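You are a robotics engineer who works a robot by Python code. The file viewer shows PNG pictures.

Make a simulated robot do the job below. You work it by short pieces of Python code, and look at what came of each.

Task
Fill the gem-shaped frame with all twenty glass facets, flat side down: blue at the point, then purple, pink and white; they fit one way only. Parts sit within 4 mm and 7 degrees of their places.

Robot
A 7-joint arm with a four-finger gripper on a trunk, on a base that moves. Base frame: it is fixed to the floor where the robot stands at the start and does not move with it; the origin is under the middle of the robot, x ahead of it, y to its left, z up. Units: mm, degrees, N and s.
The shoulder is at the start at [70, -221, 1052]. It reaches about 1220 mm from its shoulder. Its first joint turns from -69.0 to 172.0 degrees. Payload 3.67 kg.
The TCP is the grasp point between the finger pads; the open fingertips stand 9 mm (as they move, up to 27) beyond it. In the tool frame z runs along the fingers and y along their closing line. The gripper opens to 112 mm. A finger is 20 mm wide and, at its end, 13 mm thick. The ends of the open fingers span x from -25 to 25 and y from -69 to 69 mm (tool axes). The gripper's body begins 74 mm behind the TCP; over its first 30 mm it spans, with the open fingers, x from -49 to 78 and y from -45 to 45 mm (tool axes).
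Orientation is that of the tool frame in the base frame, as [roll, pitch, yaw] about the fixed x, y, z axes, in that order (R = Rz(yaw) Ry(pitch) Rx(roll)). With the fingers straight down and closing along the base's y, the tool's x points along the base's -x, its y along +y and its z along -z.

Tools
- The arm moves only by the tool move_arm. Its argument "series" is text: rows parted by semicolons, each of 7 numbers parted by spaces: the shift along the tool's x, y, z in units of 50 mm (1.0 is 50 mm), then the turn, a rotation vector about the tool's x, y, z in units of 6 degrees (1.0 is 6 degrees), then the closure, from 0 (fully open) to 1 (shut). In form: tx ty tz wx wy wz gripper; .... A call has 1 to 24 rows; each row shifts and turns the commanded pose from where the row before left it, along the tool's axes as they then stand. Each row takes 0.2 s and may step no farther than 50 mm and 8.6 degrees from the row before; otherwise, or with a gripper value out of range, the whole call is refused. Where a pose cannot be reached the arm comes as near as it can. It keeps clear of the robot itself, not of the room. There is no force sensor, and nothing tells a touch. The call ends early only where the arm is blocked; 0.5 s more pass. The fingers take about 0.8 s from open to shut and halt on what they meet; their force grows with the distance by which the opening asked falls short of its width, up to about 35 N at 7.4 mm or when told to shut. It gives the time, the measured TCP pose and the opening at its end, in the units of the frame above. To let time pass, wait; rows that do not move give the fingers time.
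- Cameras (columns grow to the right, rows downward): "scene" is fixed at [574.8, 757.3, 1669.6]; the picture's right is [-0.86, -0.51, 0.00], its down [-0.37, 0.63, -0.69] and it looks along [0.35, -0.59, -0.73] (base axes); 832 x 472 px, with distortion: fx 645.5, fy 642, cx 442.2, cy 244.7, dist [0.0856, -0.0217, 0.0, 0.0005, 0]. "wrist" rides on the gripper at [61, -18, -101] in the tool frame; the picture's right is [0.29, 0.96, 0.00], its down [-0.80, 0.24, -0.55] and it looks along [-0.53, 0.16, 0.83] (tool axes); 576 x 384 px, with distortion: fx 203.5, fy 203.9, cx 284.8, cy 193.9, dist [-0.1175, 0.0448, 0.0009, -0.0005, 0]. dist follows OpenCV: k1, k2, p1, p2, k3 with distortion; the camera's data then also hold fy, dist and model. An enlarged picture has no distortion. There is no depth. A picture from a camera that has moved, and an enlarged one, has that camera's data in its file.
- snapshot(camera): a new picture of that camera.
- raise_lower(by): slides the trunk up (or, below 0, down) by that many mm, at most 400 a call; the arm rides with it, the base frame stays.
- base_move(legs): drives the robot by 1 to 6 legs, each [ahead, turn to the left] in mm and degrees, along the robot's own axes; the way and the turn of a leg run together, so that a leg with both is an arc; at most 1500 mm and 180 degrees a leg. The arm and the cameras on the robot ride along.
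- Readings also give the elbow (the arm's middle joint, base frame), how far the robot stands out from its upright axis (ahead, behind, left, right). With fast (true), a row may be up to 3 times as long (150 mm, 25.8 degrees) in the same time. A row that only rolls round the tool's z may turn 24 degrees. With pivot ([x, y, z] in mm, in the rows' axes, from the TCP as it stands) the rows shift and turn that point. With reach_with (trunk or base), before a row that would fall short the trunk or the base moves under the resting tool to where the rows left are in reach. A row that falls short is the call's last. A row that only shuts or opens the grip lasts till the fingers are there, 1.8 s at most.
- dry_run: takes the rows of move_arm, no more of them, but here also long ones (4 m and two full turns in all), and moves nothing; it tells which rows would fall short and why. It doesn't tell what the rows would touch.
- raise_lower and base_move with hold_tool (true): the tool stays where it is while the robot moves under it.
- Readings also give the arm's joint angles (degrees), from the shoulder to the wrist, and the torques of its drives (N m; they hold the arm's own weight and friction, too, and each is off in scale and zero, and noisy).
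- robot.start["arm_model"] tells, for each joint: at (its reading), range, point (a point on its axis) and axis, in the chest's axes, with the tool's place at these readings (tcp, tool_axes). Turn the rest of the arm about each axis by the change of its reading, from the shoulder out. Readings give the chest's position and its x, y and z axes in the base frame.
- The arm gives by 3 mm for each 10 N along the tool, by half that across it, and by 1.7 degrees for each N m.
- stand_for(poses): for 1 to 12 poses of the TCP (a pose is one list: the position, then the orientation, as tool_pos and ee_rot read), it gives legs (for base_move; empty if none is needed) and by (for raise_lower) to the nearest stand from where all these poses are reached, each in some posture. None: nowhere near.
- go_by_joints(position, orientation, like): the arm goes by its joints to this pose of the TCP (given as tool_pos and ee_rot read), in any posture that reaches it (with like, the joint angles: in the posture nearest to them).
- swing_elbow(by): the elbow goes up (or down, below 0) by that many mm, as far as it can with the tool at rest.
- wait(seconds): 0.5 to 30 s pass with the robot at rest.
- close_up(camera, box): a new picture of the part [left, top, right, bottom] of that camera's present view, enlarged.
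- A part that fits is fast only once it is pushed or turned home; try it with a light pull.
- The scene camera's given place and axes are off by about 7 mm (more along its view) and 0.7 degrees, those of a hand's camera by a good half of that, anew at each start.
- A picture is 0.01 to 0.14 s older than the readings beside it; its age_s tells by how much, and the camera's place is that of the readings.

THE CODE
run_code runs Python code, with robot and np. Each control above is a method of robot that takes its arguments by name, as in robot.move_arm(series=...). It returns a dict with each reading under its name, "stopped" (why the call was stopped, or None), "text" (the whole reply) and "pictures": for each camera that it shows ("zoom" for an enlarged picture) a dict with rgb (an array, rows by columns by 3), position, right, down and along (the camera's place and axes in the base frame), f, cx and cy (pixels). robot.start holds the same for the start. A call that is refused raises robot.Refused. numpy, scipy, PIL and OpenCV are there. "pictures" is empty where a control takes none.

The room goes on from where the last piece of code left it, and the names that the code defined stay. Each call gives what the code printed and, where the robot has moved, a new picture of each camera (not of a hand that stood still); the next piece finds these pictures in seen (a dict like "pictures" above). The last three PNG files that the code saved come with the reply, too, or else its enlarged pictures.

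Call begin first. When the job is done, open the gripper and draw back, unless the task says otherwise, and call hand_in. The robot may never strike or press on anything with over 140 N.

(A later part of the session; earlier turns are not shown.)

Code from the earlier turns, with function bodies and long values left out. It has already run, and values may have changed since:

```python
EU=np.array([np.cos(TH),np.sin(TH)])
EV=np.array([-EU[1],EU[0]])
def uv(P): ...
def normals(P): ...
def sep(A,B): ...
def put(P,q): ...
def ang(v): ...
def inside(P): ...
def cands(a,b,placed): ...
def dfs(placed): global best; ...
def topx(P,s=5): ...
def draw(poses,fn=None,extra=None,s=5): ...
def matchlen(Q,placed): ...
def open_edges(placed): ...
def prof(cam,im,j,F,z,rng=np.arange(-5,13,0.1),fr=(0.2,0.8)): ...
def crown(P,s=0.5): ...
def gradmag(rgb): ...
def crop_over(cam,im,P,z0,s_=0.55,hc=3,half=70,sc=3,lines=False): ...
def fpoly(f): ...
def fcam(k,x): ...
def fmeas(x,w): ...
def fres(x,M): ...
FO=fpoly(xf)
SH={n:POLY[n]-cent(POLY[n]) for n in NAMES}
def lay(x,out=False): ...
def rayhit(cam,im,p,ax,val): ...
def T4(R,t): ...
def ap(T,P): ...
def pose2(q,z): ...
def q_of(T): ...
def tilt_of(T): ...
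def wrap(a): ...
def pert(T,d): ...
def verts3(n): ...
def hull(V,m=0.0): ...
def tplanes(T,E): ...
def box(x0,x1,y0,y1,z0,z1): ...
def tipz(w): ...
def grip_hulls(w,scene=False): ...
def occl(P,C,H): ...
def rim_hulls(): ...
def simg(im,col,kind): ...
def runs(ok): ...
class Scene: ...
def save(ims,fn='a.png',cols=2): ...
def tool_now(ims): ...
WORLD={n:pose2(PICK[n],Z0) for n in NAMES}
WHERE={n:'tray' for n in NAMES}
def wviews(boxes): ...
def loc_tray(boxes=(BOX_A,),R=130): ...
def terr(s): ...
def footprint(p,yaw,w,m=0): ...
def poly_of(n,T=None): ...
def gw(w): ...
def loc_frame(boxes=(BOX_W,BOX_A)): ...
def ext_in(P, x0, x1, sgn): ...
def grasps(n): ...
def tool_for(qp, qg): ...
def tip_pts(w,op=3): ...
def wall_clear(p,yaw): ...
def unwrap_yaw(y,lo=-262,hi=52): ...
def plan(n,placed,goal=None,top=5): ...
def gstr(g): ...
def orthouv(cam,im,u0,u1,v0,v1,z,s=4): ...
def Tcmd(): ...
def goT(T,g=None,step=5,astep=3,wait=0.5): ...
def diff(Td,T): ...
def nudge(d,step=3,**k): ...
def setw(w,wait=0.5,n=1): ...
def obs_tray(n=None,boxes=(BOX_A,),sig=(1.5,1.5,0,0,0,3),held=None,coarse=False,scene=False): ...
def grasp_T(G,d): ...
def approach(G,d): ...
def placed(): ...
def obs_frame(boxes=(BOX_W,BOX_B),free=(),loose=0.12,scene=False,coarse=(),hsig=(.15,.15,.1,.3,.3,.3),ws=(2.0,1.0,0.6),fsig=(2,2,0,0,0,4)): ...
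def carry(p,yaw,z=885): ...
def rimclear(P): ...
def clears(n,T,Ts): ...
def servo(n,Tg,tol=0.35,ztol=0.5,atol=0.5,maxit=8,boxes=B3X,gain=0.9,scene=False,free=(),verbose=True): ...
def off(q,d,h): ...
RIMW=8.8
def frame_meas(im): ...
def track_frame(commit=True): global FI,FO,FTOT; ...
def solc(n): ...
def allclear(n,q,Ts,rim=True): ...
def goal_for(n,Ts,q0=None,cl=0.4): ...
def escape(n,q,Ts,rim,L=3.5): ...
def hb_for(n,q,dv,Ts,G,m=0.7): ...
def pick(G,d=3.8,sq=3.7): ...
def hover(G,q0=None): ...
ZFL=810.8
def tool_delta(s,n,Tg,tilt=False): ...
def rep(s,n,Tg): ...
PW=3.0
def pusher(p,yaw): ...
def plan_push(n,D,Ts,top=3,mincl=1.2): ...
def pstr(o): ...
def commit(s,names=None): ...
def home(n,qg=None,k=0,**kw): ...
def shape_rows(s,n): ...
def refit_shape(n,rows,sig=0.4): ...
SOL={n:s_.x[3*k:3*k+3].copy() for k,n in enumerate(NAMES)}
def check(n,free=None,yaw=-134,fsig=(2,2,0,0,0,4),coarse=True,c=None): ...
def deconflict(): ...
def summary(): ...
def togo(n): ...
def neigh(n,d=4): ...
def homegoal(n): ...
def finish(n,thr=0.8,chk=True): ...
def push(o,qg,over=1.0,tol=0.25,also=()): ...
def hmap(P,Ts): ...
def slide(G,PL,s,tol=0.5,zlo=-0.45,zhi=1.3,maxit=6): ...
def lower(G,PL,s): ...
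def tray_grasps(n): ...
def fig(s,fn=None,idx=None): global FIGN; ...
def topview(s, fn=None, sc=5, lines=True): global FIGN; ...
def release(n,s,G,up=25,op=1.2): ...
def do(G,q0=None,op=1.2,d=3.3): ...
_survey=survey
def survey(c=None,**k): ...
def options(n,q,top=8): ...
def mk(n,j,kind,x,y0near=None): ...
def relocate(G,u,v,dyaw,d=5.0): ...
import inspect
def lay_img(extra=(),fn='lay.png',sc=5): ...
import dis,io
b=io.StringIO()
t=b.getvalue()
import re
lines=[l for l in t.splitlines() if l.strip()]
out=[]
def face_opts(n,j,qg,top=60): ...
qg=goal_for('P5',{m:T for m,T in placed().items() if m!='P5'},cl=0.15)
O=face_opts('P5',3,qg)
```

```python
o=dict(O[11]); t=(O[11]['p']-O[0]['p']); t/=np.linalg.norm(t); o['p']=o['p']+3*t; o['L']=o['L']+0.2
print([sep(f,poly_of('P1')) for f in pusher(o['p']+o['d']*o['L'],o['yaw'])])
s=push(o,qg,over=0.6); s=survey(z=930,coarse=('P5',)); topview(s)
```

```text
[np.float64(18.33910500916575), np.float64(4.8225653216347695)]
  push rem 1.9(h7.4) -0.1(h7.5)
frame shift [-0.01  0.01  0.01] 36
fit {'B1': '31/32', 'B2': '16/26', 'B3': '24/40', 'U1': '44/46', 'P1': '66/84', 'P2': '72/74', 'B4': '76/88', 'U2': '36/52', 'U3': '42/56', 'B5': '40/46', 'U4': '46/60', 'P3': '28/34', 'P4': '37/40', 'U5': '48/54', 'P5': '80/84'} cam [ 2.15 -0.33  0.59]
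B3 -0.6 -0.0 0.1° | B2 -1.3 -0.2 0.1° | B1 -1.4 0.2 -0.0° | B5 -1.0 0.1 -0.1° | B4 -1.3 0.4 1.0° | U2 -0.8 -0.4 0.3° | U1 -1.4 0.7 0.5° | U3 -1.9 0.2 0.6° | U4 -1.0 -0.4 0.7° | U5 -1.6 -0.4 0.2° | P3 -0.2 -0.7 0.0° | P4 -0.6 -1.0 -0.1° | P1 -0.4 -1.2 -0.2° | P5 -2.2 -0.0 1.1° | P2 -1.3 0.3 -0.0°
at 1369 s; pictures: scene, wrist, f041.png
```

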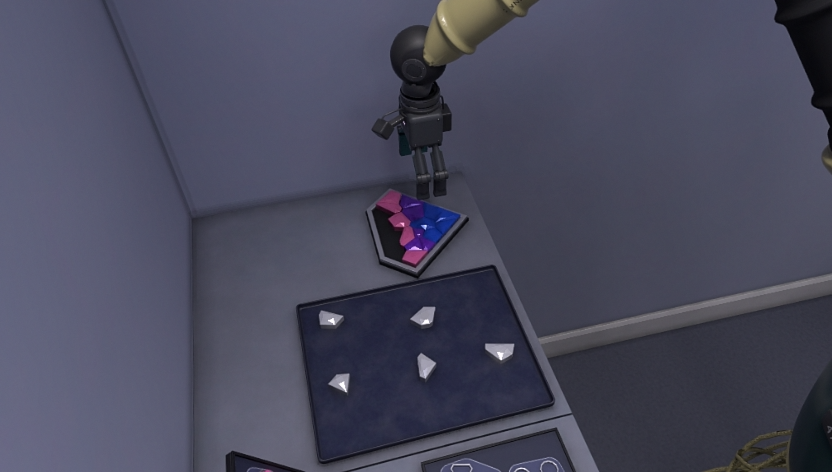

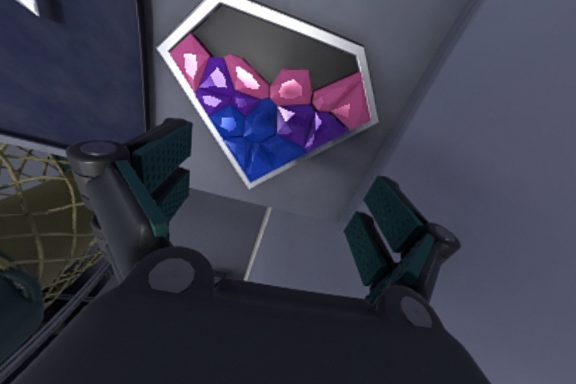

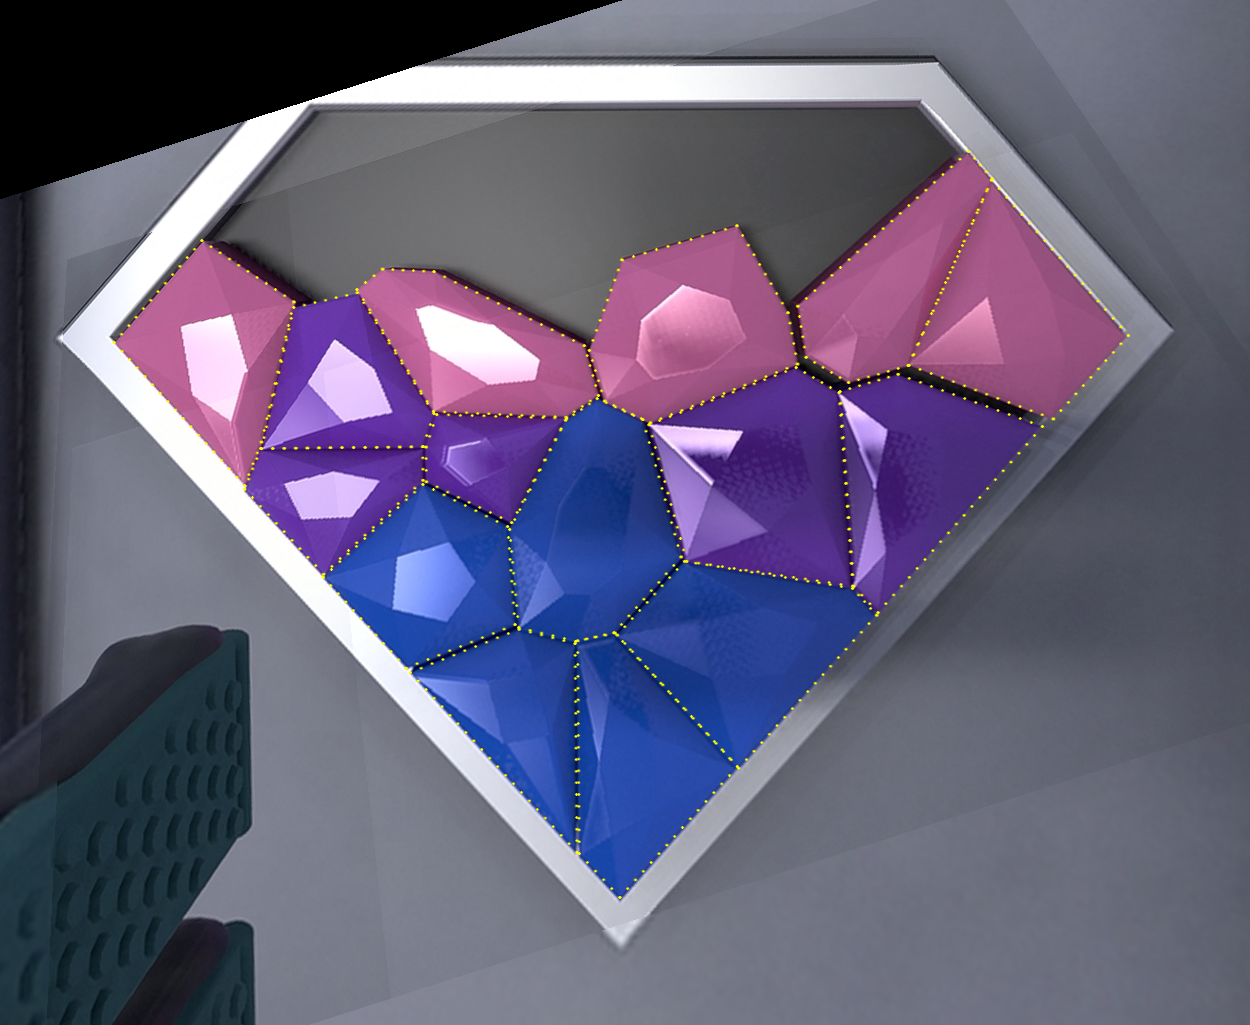

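```python
for n in ['W4','W5','W2','W1','W3']:
    q=homegoal(n); print(n,'goal off',uv((q[:2]-SOL[n][:2])[None]),round(q[2]-SOL[n][2],1),'tray uv',uv(WORLD[n][None,:2,3])); L=plan(n,placed(),top=4); [print(gstr(g)) for g in L]; print(' --'); O=options(n,q,top=4)
```

```text
W4 goal off [[-1.92  0.47]] 0.0 tray uv [[ 703.1  -416.86]]
W4 e3 slot w27.4 m22.8 x0 com0 span46 | yaw -149->-182 wall23 tray12.3 tip15.9 cost0.1
W4 e3 pad w31.2 m17.3 x-8 com0 span40 | yaw -149->-182 wall18 tray20.0 tip15.9 cost2.5
W4 e3 pad w31.2 m16.7 x8 com0 span40 | yaw -149->-182 wall30 tray6.0 tip15.9 cost2.5
W4 e3 pad w31.2 m15.3 x-10 com0 span38 | yaw -149->-182 wall17 tray20.0 tip15.9 cost2.7
 --
W4 e3 slot w27.4 m22.8 x0 com0 span46 | yaw -149->-182 wall24 tray12.3 tip15.9 cost-1.4
W4 e3 slot w27.4 m22.8 x-0 com0 span46 | yaw 31->-2 wall41 tray-99.0 tip15.9 cost-1.4
W4 e3 pad w31.2 m17.3 x-8 com0 span40 | yaw -149->-182 wall19 tray20.0 tip15.9 cost-0.3
W4 e3 pad w31.2 m17.3 x8 com0 span40 | yaw 31->-2 wall36 tray-99.0 tip15.9 cost-0.3
W5 goal off [[-1.88 -0.67]] 0.0 tray uv [[ 802.3  -511.97]]
W5 e5 slot w29.4 m12.6 x-2 com0 span33 | yaw -100->5 wall142 tray20.0 tip15.9 cost0.2
W5 e5 slot w29.4 m12.6 x2 com0 span33 | yaw -280->-175 wall134 tray20.0 tip15.9 cost0.2
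W5 e5 pad w31.1 m12.6 x-8 com0 span33 | yaw -100->5 wall145 tray20.0 tip15.9 cost2.4
W5 e5 pad w31.1 m12.6 x8 com0 span33 | yaw -280->-175 wall137 tray20.0 tip15.9 cost2.4
 --
W5 e5 slot w29.4 m12.6 x-2 com0 span33 | yaw -100->5 wall142 tray20.0 tip15.9 cost-1.4
W5 e5 slot w29.4 m12.6 x2 com0 span33 | yaw -280->-175 wall133 tray20.0 tip15.9 cost-1.4
W5 e5 pad w31.1 m12.6 x-8 com0 span33 | yaw -100->5 wall145 tray20.0 tip15.9 cost-0.4
W5 e5 pad w31.1 m12.6 x8 com0 span33 | yaw -280->-175 wall136 tray20.0 tip15.9 cost-0.4
W2 goal off [[-1.77 -0.16]] 0.0 tray uv [[ 952.98 -423.74]]
W2 e1 slot w24.8 m14.4 x1 com4 span33 | yaw -240->-251 wall52 tray5.0 tip15.9 cost1.2
W2 e1 slot w24.8 m14.4 x-1 com4 span33 | yaw -60->-71 wall100 tray5.0 tip15.9 cost1.2
W2 e0 slot w24.7 m14.2 x-1 com4 span33 | yaw 5->-6 wall98 tray6.0 tip15.9 cost1.3
W2 e0 slot w24.7 m14.2 x1 com4 span33 | yaw -175->-186 wall76 tray6.0 tip15.9 cost1.3
 --
W2 e1 slot w24.8 m14.4 x1 com4 span33 | yaw -240->-251 wall52 tray5.0 tip15.9 cost0.0
W2 e1 slot w24.8 m14.4 x-1 com4 span33 | yaw -60->-71 wall100 tray5.0 tip15.9 cost0.0
W2 e0 slot w24.7 m14.2 x-1 com4 span33 | yaw 5->-6 wall98 tray6.0 tip15.9 cost0.1
W2 e0 slot w24.7 m14.2 x1 com4 span33 | yaw -175->-186 wall76 tray6.0 tip15.9 cost0.1
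W1 goal off [[-1.96  0.1 ]] 0.0 tray uv [[ 953.47 -546.87]]
W1 e0 pad w38.7 m8.8 x14 com1 span19 | yaw -46->-284 wall50 tray5.3 tip5.9 cost-1.9
W1 e0 pad w38.7 m8.8 x-14 com1 span19 | yaw -226->-104 wall76 tray5.3 tip5.9 cost-1.9
W1 e0 pad w38.7 m8.2 x16 com1 span19 | yaw -46->-284 wall51 tray3.3 tip5.9 cost-1.1
W1 e0 pad w38.7 m8.2 x-16 com1 span19 | yaw -226->-104 wall77 tray3.3 tip5.9 cost-1.1
 --
W1 e0 pad w38.7 m8.2 x16 com1 span19 | yaw -46->-284 wall51 tray3.3 tip5.9 cost-2.3
W1 e0 pad w38.7 m8.2 x-16 com1 span19 | yaw -226->-104 wall77 tray3.3 tip5.9 cost-2.3
W1 e0 pad w38.7 m6.2 x18 com1 span17 | yaw -46->-284 wall52 tray1.3 tip5.9 cost-1.2
W1 e0 pad w38.7 m6.2 x-18 com1 span17 | yaw -226->-104 wall78 tray1.3 tip5.9 cost-1.2
W3 goal off [[-1.94 -0.33]] 0.0 tray uv [[ 823.95 -419.37]]
W3 e0 pad w27.5 m7.2 x-16 com2 span20 | yaw -51->-186 wall81 tray20.0 tip5.9 cost-0.6
W3 e0 pad w27.5 m7.2 x16 com2 span20 | yaw -231->-6 wall103 tray20.0 tip5.9 cost-0.6
W3 e0 pad w27.5 m5.2 x-18 com2 span20 | yaw -51->-186 wall79 tray20.0 tip5.9 cost0.6
W3 e0 pad w27.5 m5.2 x18 com2 span20 | yaw -231->-6 wall102 tray20.0 tip5.9 cost0.6
 --
W3 e0 slot w23.2 m14.1 x1 com2 span34 | yaw -51->-186 wall93 tray20.0 tip15.9 cost-0.7
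W3 e0 slot w23.2 m14.1 x-1 com2 span34 | yaw -231->-6 wall115 tray20.0 tip15.9 cost-0.7
W3 e0 pad w27.5 m5.2 x-18 com2 span20 | yaw -51->-186 wall79 tray20.0 tip5.9 cost-0.3
W3 e0 pad w27.5 m5.2 x18 com2 span20 | yaw -231->-6 wall101 tray20.0 tip5.9 cost-0.3
at 1369 s; pictures: none, as the robot has not moved
```

```python
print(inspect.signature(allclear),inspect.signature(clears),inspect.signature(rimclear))
def clr(n,q,Ts=None):
    P=put(SH[n],q); Ts=placed() if Ts is None else Ts
    d={m:round(float(sep(P,put(SH[m],q_of(T)))),2) for m,T in Ts.items() if m!=n}; d={m:v for m,v in d.items() if v<4}
    N=normals(FO); 
    for k in range(len(FO)):
        nk=N[k] if N[k]@(FO[k]-FO.mean(0))>0 else -N[k]
        c=-((P-FO[k])@nk).max()-RIMW
        if c<4: d['r%d'%k]=round(float(c),2)
    return d
def qoff(n,du,dv,da=0): return SOL[n]+np.r_[du*EU+dv*EV,da]
for du,dv in [(0,0),(-0.5,-0.3),(-0.8,0),(-1,-0.2),(-1.2,0.2)]: print(du,dv,clr('W4',qoff('W4',du,dv)))
```

```text
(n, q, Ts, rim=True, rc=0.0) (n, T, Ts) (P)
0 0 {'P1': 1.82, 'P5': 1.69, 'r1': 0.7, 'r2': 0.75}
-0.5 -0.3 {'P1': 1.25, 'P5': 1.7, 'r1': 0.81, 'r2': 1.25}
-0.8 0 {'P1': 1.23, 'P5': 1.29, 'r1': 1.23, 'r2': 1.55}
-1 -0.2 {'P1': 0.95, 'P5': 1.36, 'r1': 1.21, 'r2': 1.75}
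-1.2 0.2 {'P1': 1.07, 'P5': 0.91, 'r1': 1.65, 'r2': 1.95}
at 1369 s; pictures: none, as the robot has not moved
```

```python
G=plan('W4',placed())[0]; s=do(G,q0=qoff('W4',-0.9,-0.15))
```

```text
W4 e3 slot w27.4 m22.8 x0 com0 span46 | yaw -149->-182 wall23 tray12.3 tip15.9 cost0.1
frame shift [-0.18  0.17  0.03] 36
seen W4 (14, 14, 14) [-0.24  0.61  0.07]
 above [ 0.08 -0.   -9.72 -0.27  0.19  0.09]
gripped w 27.6 plan 27.4 shift [-0.13 -1.    0.   -0.02  0.06 -0.36] depth 2.7 (28, 28, 28)
lifted [-0.06  0.01  0.13  0.37 -0.6   0.21] (24, 24, 28) 27.6
goal off nominal uv [-0.91 -0.41] -0.03 {'P1': 0.88, 'P5': 1.58, 'r1': 1.0, 'r2': 1.67} hb 8.7 escape uv [ 3.5  -0.04] 2.5
t 1395.0 pos [1127.1, 59.4, 865.3] rot [179.8, 0.0, -1.0] w 27.6 q [136.9, 33.7, 7.7, 86.7, 142.1, 54.2, 36.4] elb uvz [ 440. -667.] 1345.7 err [1.02 3.62 0.62] [-0.2   0.    0.84]
  e [-3.05 -2.27 -2.83  0.37  0.19 -0.49] h 19.8 {'r1': -4.33, 'r2': -5.73} 2 (30, 30, 36)
  e [-1.05 -1.15 -0.57  0.46  0.06 -0.42] h 17.6 {'r1': -2.38, 'r2': -3.52} 2 (27, 28, 36)
  e [ 0.43 -0.68 -1.3  -0.02 -0.05  0.07] h 18.3 {'P5': 2.8, 'r1': -0.88, 'r2': -1.99} 2 (25, 26, 36)
  e uv [-0.4   0.12] [ 0.16 -0.2   0.09  0.11] h 9.4 {'r1': -1.7, 'r2': -2.21} 2 (29, 30, 36)
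  e uv [-0.88 -0.13] [-0.89 -0.17  0.07  0.09] h 9.6 {'P1': 1.65, 'P5': 1.9, 'r1': 0.51, 'r2': 0.82} 2 (29, 30, 36)
  e uv [0.01 0.03] [-0.35 -0.16  0.11  0.09] h 9.1 {'P1': 0.88, 'P5': 1.59, 'r1': 0.98, 'r2': 1.71} 2 (32, 32, 36)
 opened to 28.7 from 27.6
frame shift [ 0.19 -0.17 -0.03] 36
fit {'B1': '31/32', 'B2': '18/26', 'B3': '24/40', 'U1': '51/52', 'P1': '58/72', 'P2': '77/80', 'B4': '73/84', 'U2': '36/52', 'U3': '42/56', 'B5': '50/56', 'U4': '46/60', 'W4': '52/64', 'P3': '26/34', 'P4': '38/40', 'U5': '49/54', 'P5': '79/84'} cam [ 1.43 -0.72  1.4 ]
B3 -0.6 -0.0 0.1° | B2 -1.3 -0.2 -0.0° | B1 -1.4 0.2 0.0° | B5 -1.0 0.1 0.2° | B4 -1.3 0.4 1.0° | U2 -0.9 -0.4 0.2° | U1 -1.4 0.7 0.7° | U3 -1.9 0.2 0.5° | U4 -1.0 -0.4 0.6° | U5 -1.5 -0.4 0.2° | P3 -0.2 -0.7 -0.0° | P4 -0.6 -1.0 -0.1° | P1 -0.4 -1.1 0.3° | P5 -2.2 -0.0 1.1° | P2 -1.3 0.3 -0.2° | W4 -0.4 -1.3 0.1°
drop shift uv [ 0.52 -1.14] 0.2 left uv [-1.53  1.78]
at 1416 s; pictures: scene, wrist, r041.png, f042.png
```

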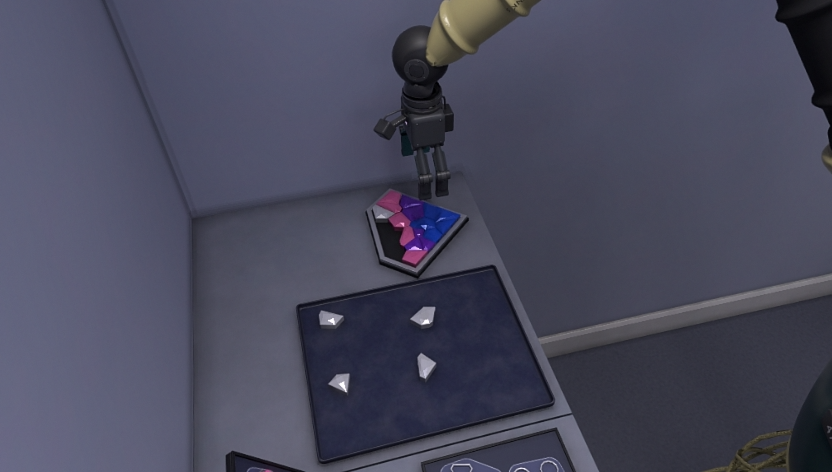

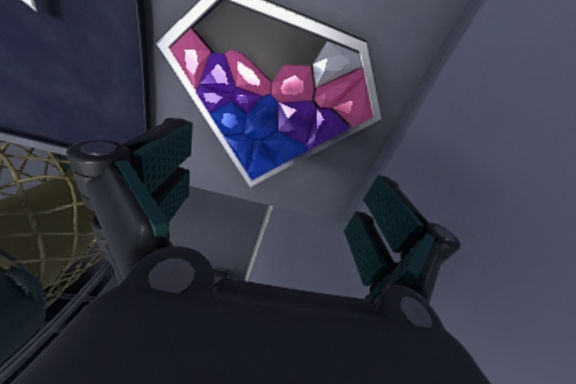

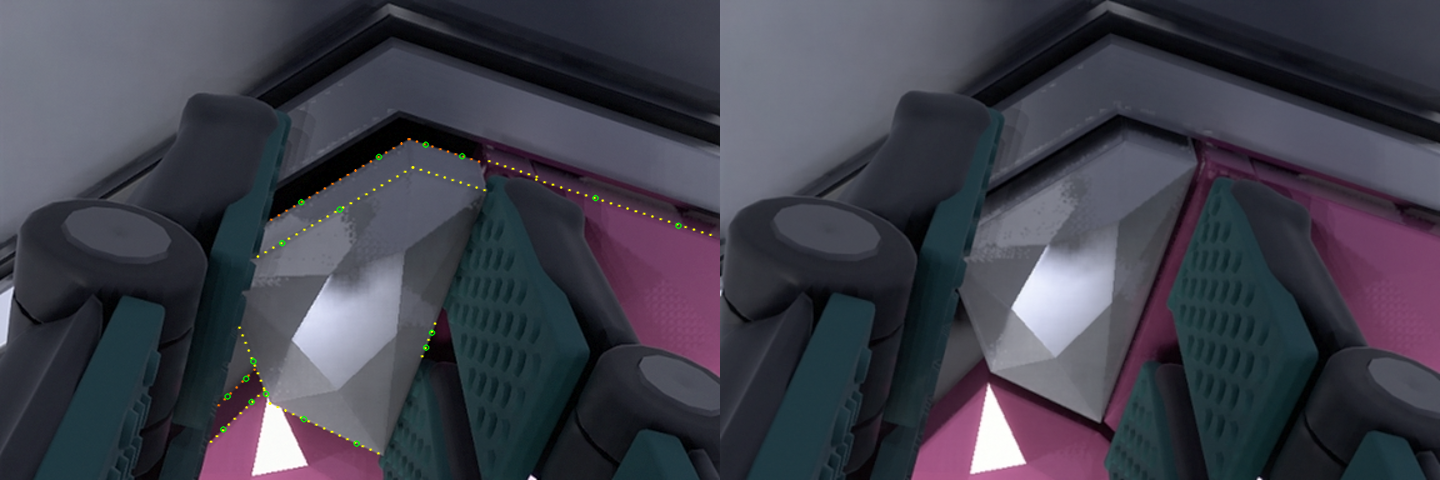

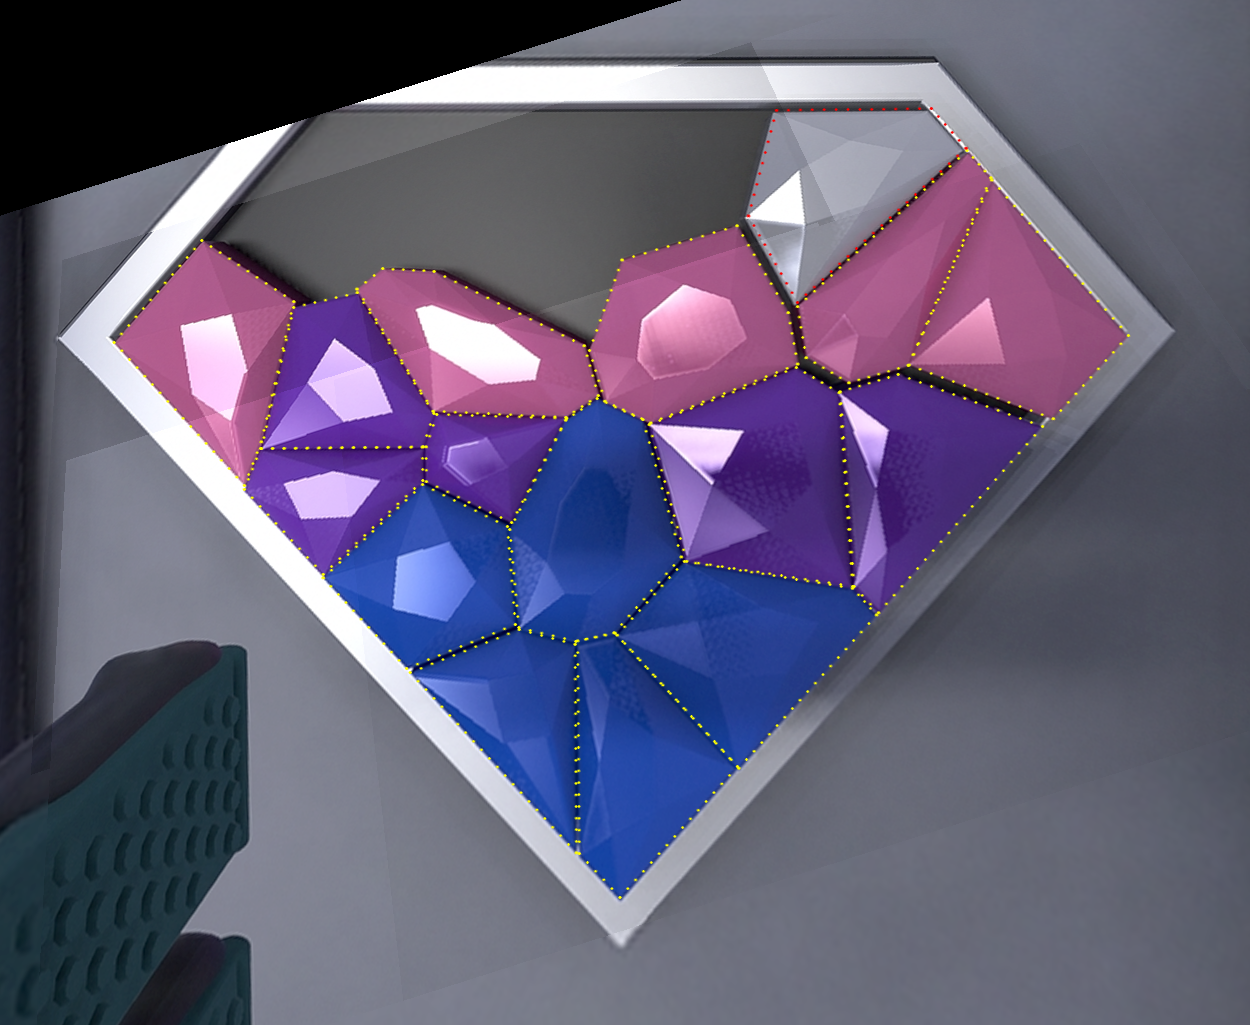

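```python
s=survey(z=930,fsig=(2,2,2,4,4,4),do_commit=False)
for n,T in s.Ts.items():
    if WHERE.get(n)=='frame': print(n,'h %.1f tilt %.1f'%(T[2,3]-ZFL,np.linalg.norm(tilt_of(T))),end=' | ')
z=robot.close_up(camera='scene',box=[350,175,480,285])['pictures']['zoom']
from PIL import Image; Image.fromarray(z['rgb']).save('sc_a.png')
```

```text
frame shift [ 0.   -0.01 -0.  ] 36
fit {'B1': '32/34', 'B2': '24/30', 'B3': '26/40', 'U1': '50/62', 'P1': '52/62', 'P2': '80/80', 'B4': '75/84', 'U2': '42/50', 'U3': '42/56', 'B5': '50/56', 'U4': '44/46', 'W4': '44/64', 'P3': '22/34', 'P4': '37/40', 'U5': '47/52', 'P5': '77/84'} cam [ 1.28 -0.54  1.4 ]
B1 h -0.3 tilt 1.2 | B2 h -0.4 tilt 3.2 | B3 h -0.7 tilt 2.1 | U1 h -0.4 tilt 2.0 | P1 h -0.0 tilt 1.4 | P2 h -0.0 tilt 2.5 | B4 h -0.4 tilt 0.7 | U2 h -0.5 tilt 2.7 | U3 h -0.5 tilt 1.3 | B5 h -0.3 tilt 1.1 | U4 h -0.3 tilt 1.2 | W4 h 0.0 tilt 2.3 | P3 h 1.0 tilt 3.9 | P4 h 0.1 tilt 0.8 | U5 h -0.3 tilt 1.9 | P5 h 0.0 tilt 0.8 |
at 1417 s; pictures: scene, wrist, sc_a.png
```

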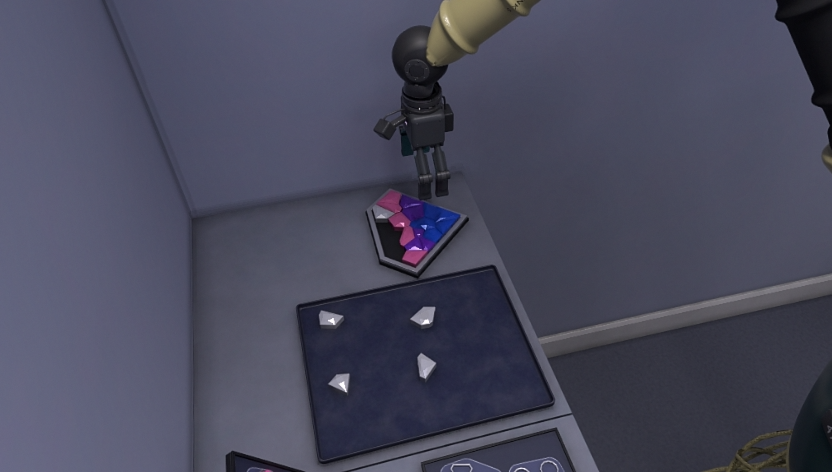

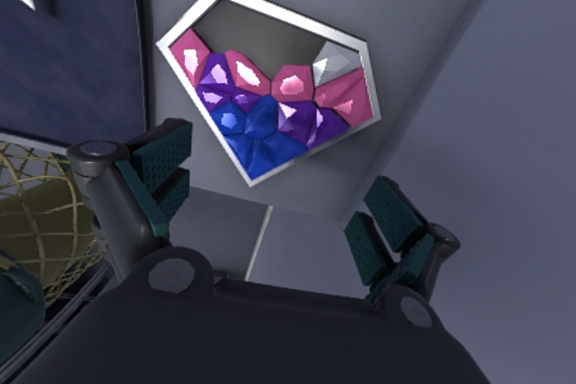

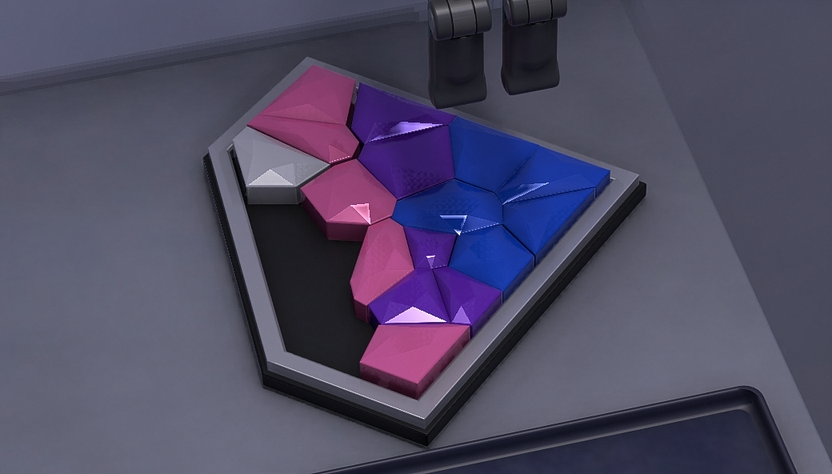

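```python
for du,dv in [(0,0),(-0.5,0.3),(-0.8,0),(-0.7,0.3),(-1,0.4),(-1.0,-0.3)]: print(du,dv,clr('W5',qoff('W5',du,dv)))
L=plan('W5',placed()); [print(gstr(g)) for g in L]
```

```text
0 0 {'P2': 1.41, 'P4': 0.52, 'U5': 2.34, 'r2': 0.8, 'r3': 0.65}
-0.5 0.3 {'P2': 1.21, 'P4': -0.07, 'U5': 1.92, 'r2': 1.29, 'r3': 0.75}
-0.8 0 {'P2': 0.79, 'P4': -0.15, 'U5': 1.56, 'r2': 1.6, 'r3': 1.17}
-0.7 0.3 {'P2': 1.05, 'P4': -0.23, 'U5': 1.72, 'r2': 1.49, 'r3': 0.88}
-1 0.4 {'P2': 0.88, 'P4': -0.54, 'U5': 1.45, 'r2': 1.79, 'r3': 1.0}
-1.0 -0.3 {'P2': 0.44, 'P4': -0.16, 'U5': 1.3, 'r2': 1.8, 'r3': 1.53}
W5 e5 slot w29.4 m12.6 x-2 com0 span33 | yaw -100->5 wall142 tray20.0 tip15.9 cost0.2
W5 e5 slot w29.4 m12.6 x2 com0 span33 | yaw -280->-175 wall134 tray20.0 tip15.9 cost0.2
W5 e5 pad w31.1 m12.6 x-8 com0 span33 | yaw -100->5 wall145 tray20.0 tip15.9 cost2.4
W5 e5 pad w31.1 m12.6 x8 com0 span33 | yaw -280->-175 wall137 tray20.0 tip15.9 cost2.4
W5 e5 pad w31.1 m12.6 x-10 com0 span33 | yaw -100->5 wall147 tray20.0 tip15.9 cost2.6
at 1417 s; pictures: none, as the robot has not moved
```

```python
q=q_of(WORLD['P4']); print(clr('P4',q))
for du,dv in [(-0.6,-0.6),(-0.9,-0.6),(-1.0,-0.4),(-0.7,0)]: print(du,dv,clr('P4',qoff('P4',du,dv)))
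P=poly_of('P4'); print(uv(P)-uv(FO).mean(0))
print(clr('U5',q_of(WORLD['U5'])),clr('U2',q_of(WORLD['U2'])),clr('P2',q_of(WORLD['P2'])))
```

```text
{'U2': 0.27, 'U5': 0.23, 'r3': 1.9, 'r4': 0.92}
-0.6 -0.6 {'U2': 0.59, 'U5': 0.66, 'r3': 1.57, 'r4': 0.66}
-0.9 -0.6 {'U2': 0.48, 'U5': 0.59, 'r3': 1.77, 'r4': 0.45}
-1.0 -0.4 {'U2': 0.63, 'U5': 0.77, 'r3': 1.68, 'r4': 0.24}
-0.7 0 {'U2': 1.11, 'U5': 1.22, 'r3': 1.18, 'r4': 0.15}
[[ 10.13  64.61]
 [ 22.39  83.02]
 [  1.99 100.55]
 [-26.6   74.49]
 [-17.89  71.1 ]]
{'P2': 0.11, 'U2': 0.03, 'U4': 0.58, 'P4': 0.23} {'B5': 0.52, 'U4': 0.71, 'P4': 0.27, 'U5': 0.03, 'r4': 0.37} {'B4': 0.36, 'U4': 0.19, 'U5': 0.11, 'P5': 0.76}
at 1417 s; pictures: none, as the robot has not moved
```

```python
qg=q_of(WORLD['P4']).copy(); qg[:2]+=0.8*(-0.83*EU+0.55*EV)
O=face_opts('P4',0,qg); [print(i,pstr(o),uv(o['p'][None])) for i,o in enumerate(O[:6])]
lay_img(list(pusher(O[0]['p'],O[0]['yaw'])),fn='lay4.png')
```

```text
0 P4 edge 0 face -y yaw -78 lever -3.7 clear 3.6 L 0.8 ang 0 cost -1.7 [[ 827.34 -643.4 ]]
1 P4 edge 0 face +y yaw -258 lever -3.7 clear 3.6 L 0.8 ang 0 cost -1.4 [[ 827.34 -643.4 ]]
2 P4 edge 0 face +x yaw 12 lever -2.7 clear 2.1 L 0.8 ang 0 cost -1.1 [[ 829.43 -659.21]]
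3 P4 edge 0 face -y yaw -78 lever -5.7 clear 1.6 L 0.8 ang 0 cost -0.9 [[ 826.23 -645.06]]
4 P4 edge 0 face -y yaw -78 lever -1.7 clear 5.6 L 0.8 ang 0 cost -0.8 [[ 828.44 -641.73]]
5 P4 edge 0 face +y yaw -258 lever -5.7 clear 1.6 L 0.8 ang 0 cost -0.5 [[ 826.23 -645.06]]
at 1417 s; pictures: lay4.png
```

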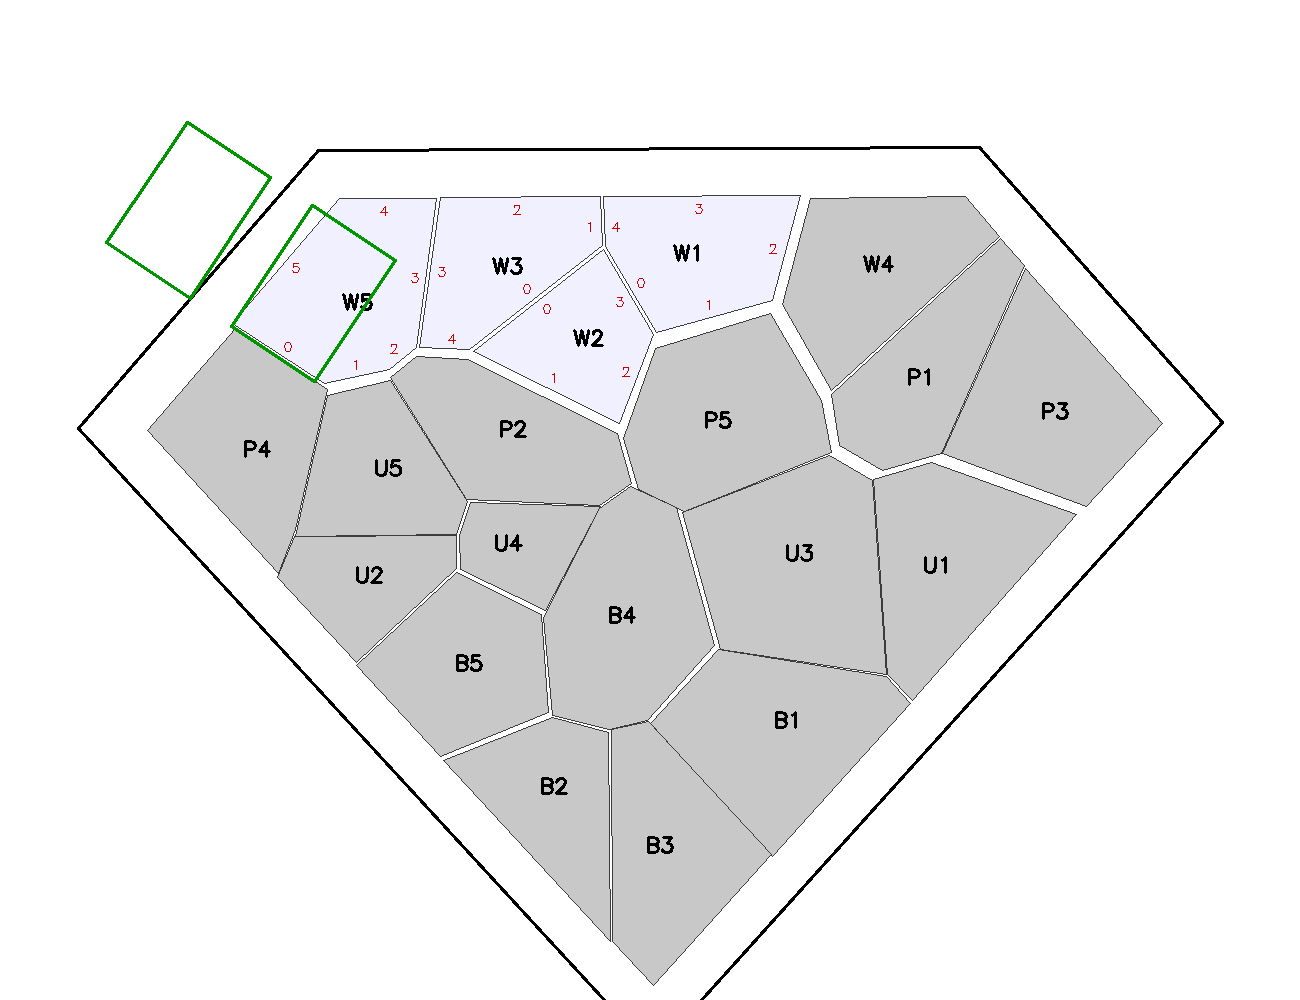

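```python
s=push(O[0],qg,over=0.4); s=survey(z=930,coarse=('P4',))
for du,dv in [(0,0),(-0.5,0.3),(-0.8,0),(-0.7,0.3),(-1,0.4),(-1.0,-0.3)]: print(du,dv,clr('W5',qoff('W5',du,dv)))
```

```text
push rem 1.5(h7.8) 1.4(h7.1) -0.1(h6.8)
frame shift [ 0.   -0.01 -0.  ] 36
fit {'B1': '31/32', 'B2': '18/26', 'B3': '24/40', 'U1': '51/52', 'P1': '58/72', 'P2': '77/80', 'B4': '73/84', 'U2': '36/52', 'U3': '41/56', 'B5': '50/56', 'U4': '46/60', 'W4': '50/64', 'P3': '27/34', 'P4': '38/40', 'U5': '47/54', 'P5': '76/84'} cam [ 2.14 -0.25 -0.08]
B3 -0.6 0.0 0.1° | B2 -1.4 -0.2 -0.1° | B1 -1.4 0.2 -0.0° | B5 -1.0 0.1 0.2° | B4 -1.3 0.5 1.1° | U2 -0.9 -0.4 0.2° | U1 -1.5 0.7 0.7° | U3 -2.0 0.2 0.5° | U4 -1.0 -0.3 0.6° | U5 -1.6 -0.3 0.2° | P3 -0.2 -0.7 -0.0° | P4 -1.7 -0.6 0.1° | P1 -0.4 -1.1 0.3° | P5 -2.3 -0.0 1.0° | P2 -1.3 0.4 -0.2° | W4 -0.4 -1.3 0.1°
0 0 {'P2': 1.42, 'P4': 1.73, 'U5': 2.37, 'r2': 0.8, 'r3': 0.65}
-0.5 0.3 {'P2': 1.21, 'P4': 1.14, 'U5': 1.94, 'r2': 1.29, 'r3': 0.75}
-0.8 0 {'P2': 0.79, 'P4': 1.06, 'U5': 1.58, 'r2': 1.6, 'r3': 1.17}
-0.7 0.3 {'P2': 1.06, 'P4': 0.98, 'U5': 1.75, 'r2': 1.49, 'r3': 0.88}
-1 0.4 {'P2': 0.88, 'P4': 0.67, 'U5': 1.48, 'r2': 1.79, 'r3': 1.0}
-1.0 -0.3 {'P2': 0.45, 'P4': 1.06, 'U5': 1.32, 'r2': 1.8, 'r3': 1.53}
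at 1445 s; pictures: scene, wrist, 2841_zoom.png, 2842_zoom.png, 2843_zoom.png
```

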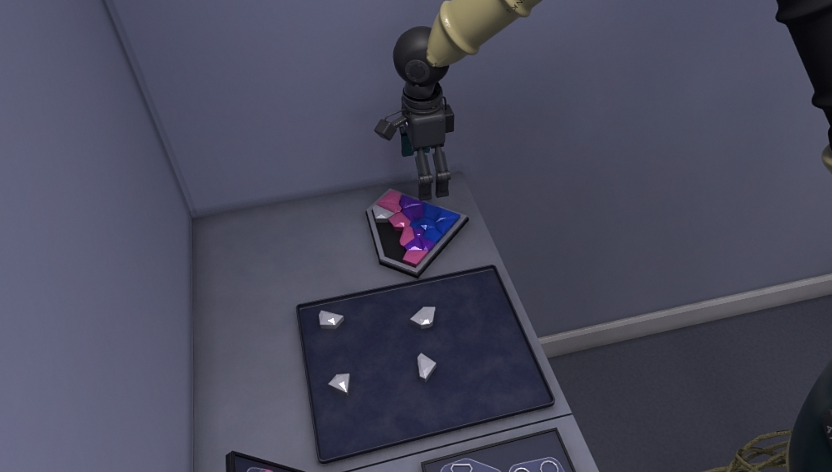

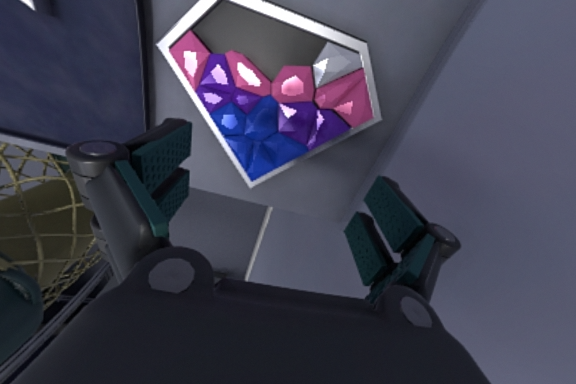

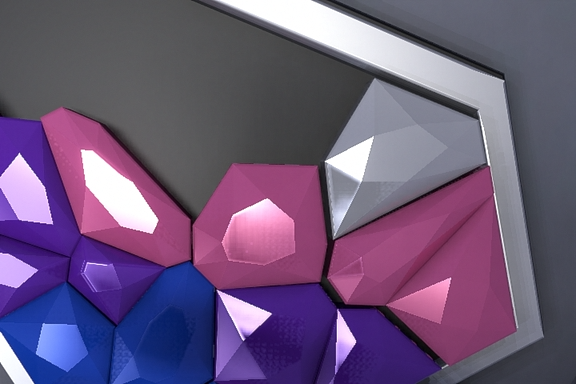

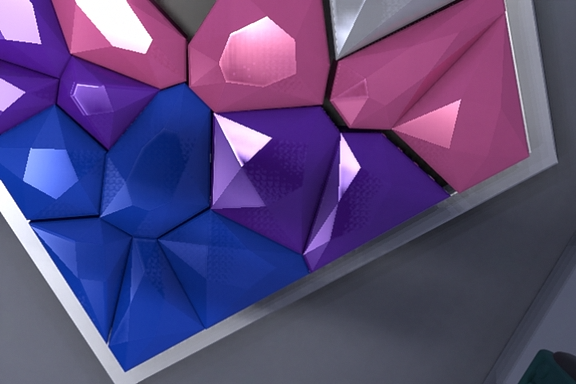

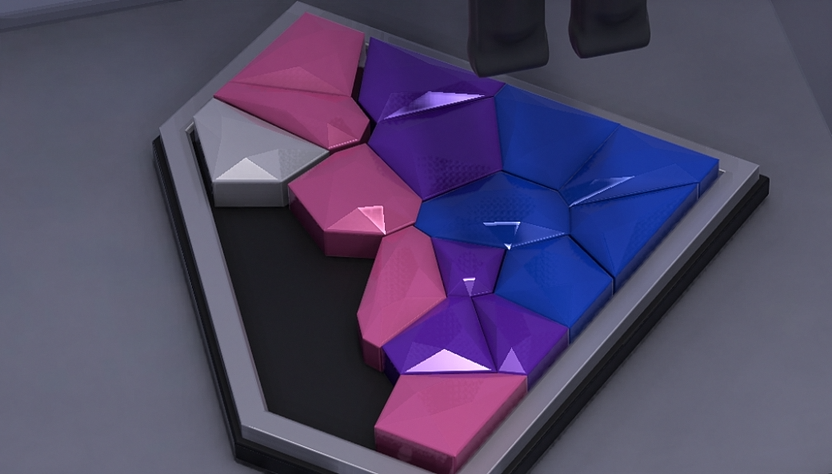

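```python
G=plan('W5',placed())[0]; s=do(G,q0=qoff('W5',-0.85,-0.1))
```

```text
W5 e5 slot w29.4 m12.6 x-2 com0 span33 | yaw -100->5 wall142 tray20.0 tip15.9 cost0.2
frame shift [-0.23  0.26  0.1 ] 26
seen W5 (18, 18, 18) [-0.03  0.15  0.04]
 above [ -0.39   0.13 -10.94   0.05   0.05  -0.1 ]
gripped w 29.2 plan 29.4 shift [ 0.3  -0.22  0.01 -0.17  0.01  0.19] depth 2.9 (24, 24, 28)
lifted [-0.02  0.02  0.08 -0.1  -0.51  0.07] (24, 24, 28) 29.2
goal off nominal uv [-0.77 -0.5 ] -0.1 {'P2': 0.51, 'P4': 1.38, 'U5': 1.5, 'r2': 1.56, 'r3': 1.55} hb 9.0 escape uv [ 3.5  -0.04] 2.5
t 1473.4 pos [1047.3, 124.8, 866.6] rot [-179.5, 0.0, -174.4] w 29.2 q [140.2, 31.2, 10.9, 97.7, 138.0, 50.7, -138.3] elb uvz [ 436. -644.] 1373.3 err [0.53 2.3  1.67] [-0.5  -0.05  0.77]
  e [-0.51 -1.47 -5.54  0.17 -0.29 -0.9 ] h 22.5 {'r2': -3.57, 'r3': -2.31} 32 (33, 34, 36)
  e [ 0.62 -0.42 -0.6   0.15 -0.2  -0.48] h 17.6 {'r2': -1.9, 'r3': -1.27} 31 (32, 32, 36)
  e uv [0.46 0.03] [ 0.17 -0.04 -0.12  0.  ] h 9.6 {'P2': 2.83, 'r2': -1.47, 'r3': -0.37} 32 (30, 30, 36)
  e uv [-0.31 -0.19] [-0.69 -0.02 -0.15  0.01] h 9.6 {'P2': 0.84, 'P4': 1.38, 'U5': 1.84, 'r2': 1.26, 'r3': 1.21} 30 (32, 32, 36)
 opened to 30.8 from 29.2
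frame shift [ 0.23 -0.27 -0.1 ] 36
fit {'B1': '35/38', 'B2': '18/32', 'B3': '24/40', 'U1': '43/46', 'P1': '58/72', 'P2': '82/86', 'B4': '71/80', 'U2': '35/52', 'U3': '42/52', 'B5': '42/48', 'U4': '46/60', 'W4': '46/64', 'W5': '43/56', 'P3': '22/32', 'P4': '36/36', 'U5': '46/52', 'P5': '77/84'} cam [ 1.13 -1.28 -0.19]
B3 -0.6 -0.0 0.2° | B2 -1.3 -0.1 -0.1° | B1 -1.4 0.2 0.0° | B5 -1.0 0.1 0.2° | B4 -1.3 0.4 0.9° | U2 -0.9 -0.3 0.1° | U1 -1.4 0.7 0.6° | U3 -1.9 0.2 0.6° | U4 -1.1 -0.4 0.5° | U5 -1.6 -0.3 0.2° | P3 -0.2 -0.6 -0.2° | P4 -1.6 -0.6 0.0° | P1 -0.4 -1.1 0.3° | P5 -2.2 -0.1 1.1° | P2 -1.6 0.1 0.1° | W4 -0.3 -1.3 0.1° | W5 -0.4 -0.1 -3.2°
drop shift uv [ 0.1  -0.23] -3.2 left uv [-1.44 -0.53]
at 1492 s; pictures: scene, wrist, r042.png, f043.png
```

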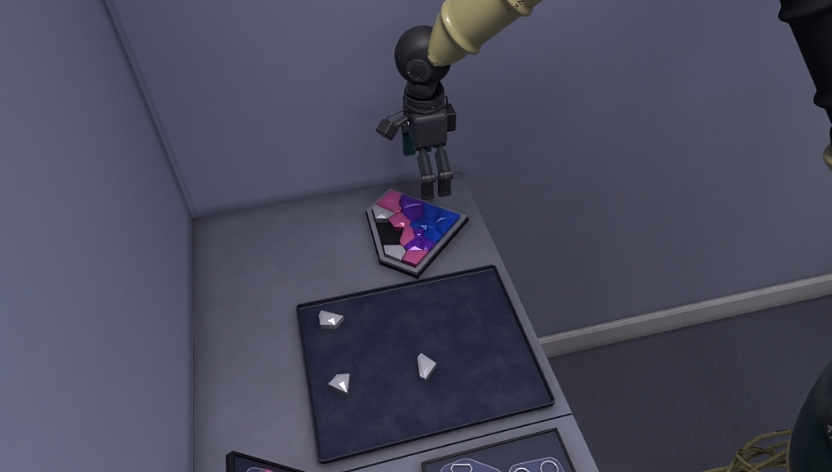

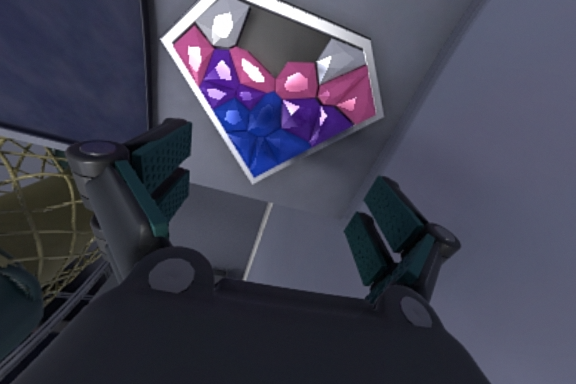

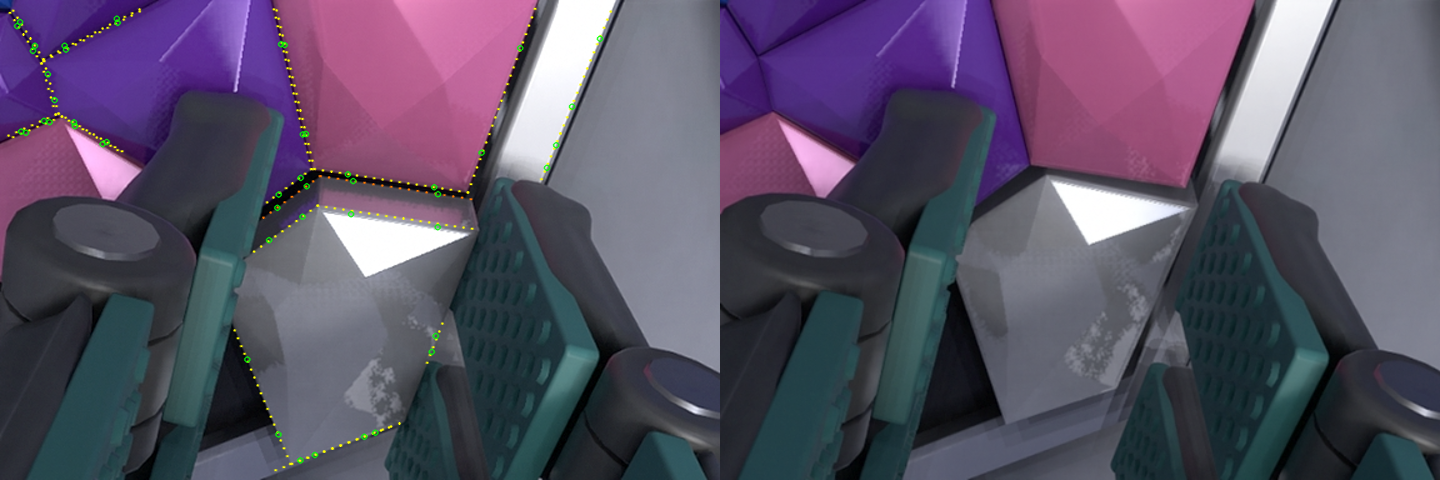

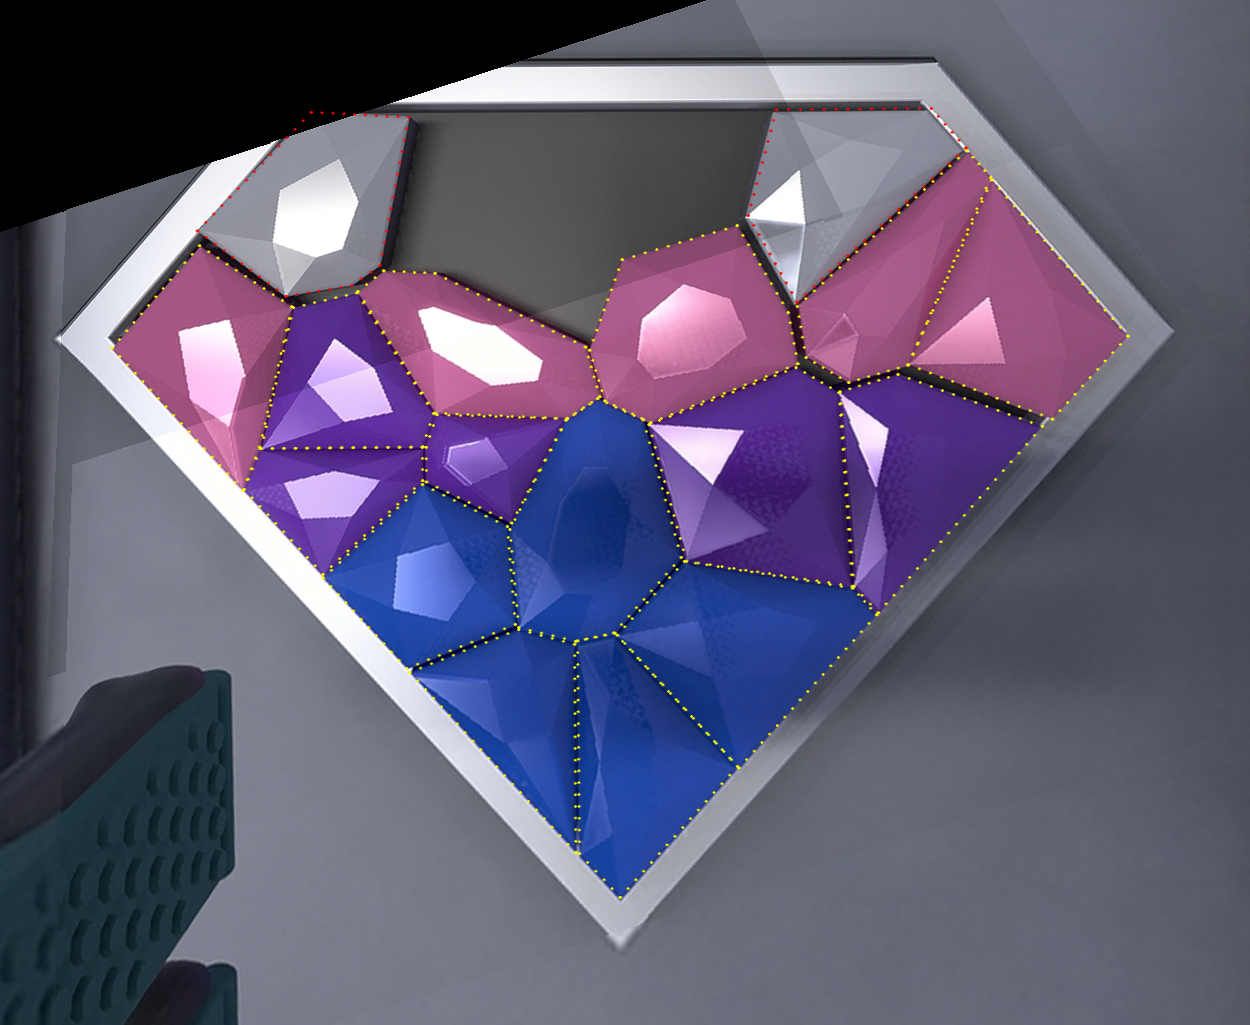

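```python
def survey(c=None,**k):
    c=FO.mean(0)+10*EU+8*EV if c is None else c
    return _survey(c,**k)
def tilts(s):
    for n,T in s.Ts.items():
        if WHERE.get(n)=='frame': print(n,'h %.1f t %.1f'%(T[2,3]-ZFL,np.linalg.norm(tilt_of(T))),end=' | ')
    print()
s=survey(z=930,fsig=(2,2,2,4,4,4),do_commit=False); tilts(s)
s=survey(z=930,coarse=('W5',)); topview(s)
z=robot.close_up(camera='scene',box=[350,175,480,285])['pictures']['zoom']; Image.fromarray(z['rgb']).save('sc_b.png')
```

```text
frame shift [0.   0.03 0.02] 34
fit {'B1': '30/32', 'B2': '24/32', 'B3': '20/34', 'U1': '34/38', 'P1': '57/62', 'P2': '88/92', 'B4': '68/80', 'U2': '44/52', 'U3': '47/52', 'B5': '42/48', 'U4': '44/60', 'W4': '46/66', 'W5': '46/52', 'P3': '18/34', 'P4': '39/40', 'U5': '34/36', 'P5': '91/104'} cam [ 1.67 -0.77  1.06]
B1 h -0.4 t 1.8 | B2 h -0.1 t 1.3 | B3 h -0.9 t 2.4 | U1 h -0.3 t 2.7 | P1 h -0.5 t 1.4 | P2 h -0.5 t 1.4 | B4 h -0.5 t 0.3 | U2 h -0.5 t 8.8 | U3 h -0.1 t 2.4 | B5 h -0.3 t 0.1 | U4 h -0.3 t 2.1 | W4 h -0.3 t 0.8 | W5 h 0.1 t 0.6 | P3 h -0.4 t 3.3 | P4 h -0.2 t 1.4 | U5 h -0.4 t 1.2 | P5 h -0.7 t 1.6 | 
frame shift [0.   0.03 0.02] 34
fit {'B1': '27/30', 'B2': '20/32', 'B3': '24/40', 'U1': '30/32', 'P1': '56/62', 'P2': '86/92', 'B4': '64/80', 'U2': '34/52', 'U3': '32/42', 'B5': '42/48', 'U4': '44/60', 'W4': '46/66', 'W5': '49/56', 'P3': '18/32', 'P4': '40/40', 'U5': '34/38', 'P5': '93/102'} cam [ 1.46 -0.52  1.19]
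B3 -0.6 -0.0 0.1° | B2 -1.3 -0.0 -0.1° | B1 -1.4 0.2 0.0° | B5 -1.1 0.1 0.1° | B4 -1.4 0.4 0.8° | U2 -0.9 -0.4 0.3° | U1 -1.5 0.6 0.4° | U3 -2.0 0.2 0.3° | U4 -1.1 -0.4 0.4° | U5 -1.6 -0.4 0.1° | P3 -0.3 -0.4 -0.0° | P4 -1.7 -0.6 0.1° | P1 -0.4 -1.0 0.1° | P5 -2.3 -0.1 1.3° | P2 -1.6 0.0 0.5° | W4 -0.3 -1.3 0.1° | W5 -0.5 -0.1 -3.2°
at 1495 s; pictures: scene, wrist, f044.png, sc_b.png
```

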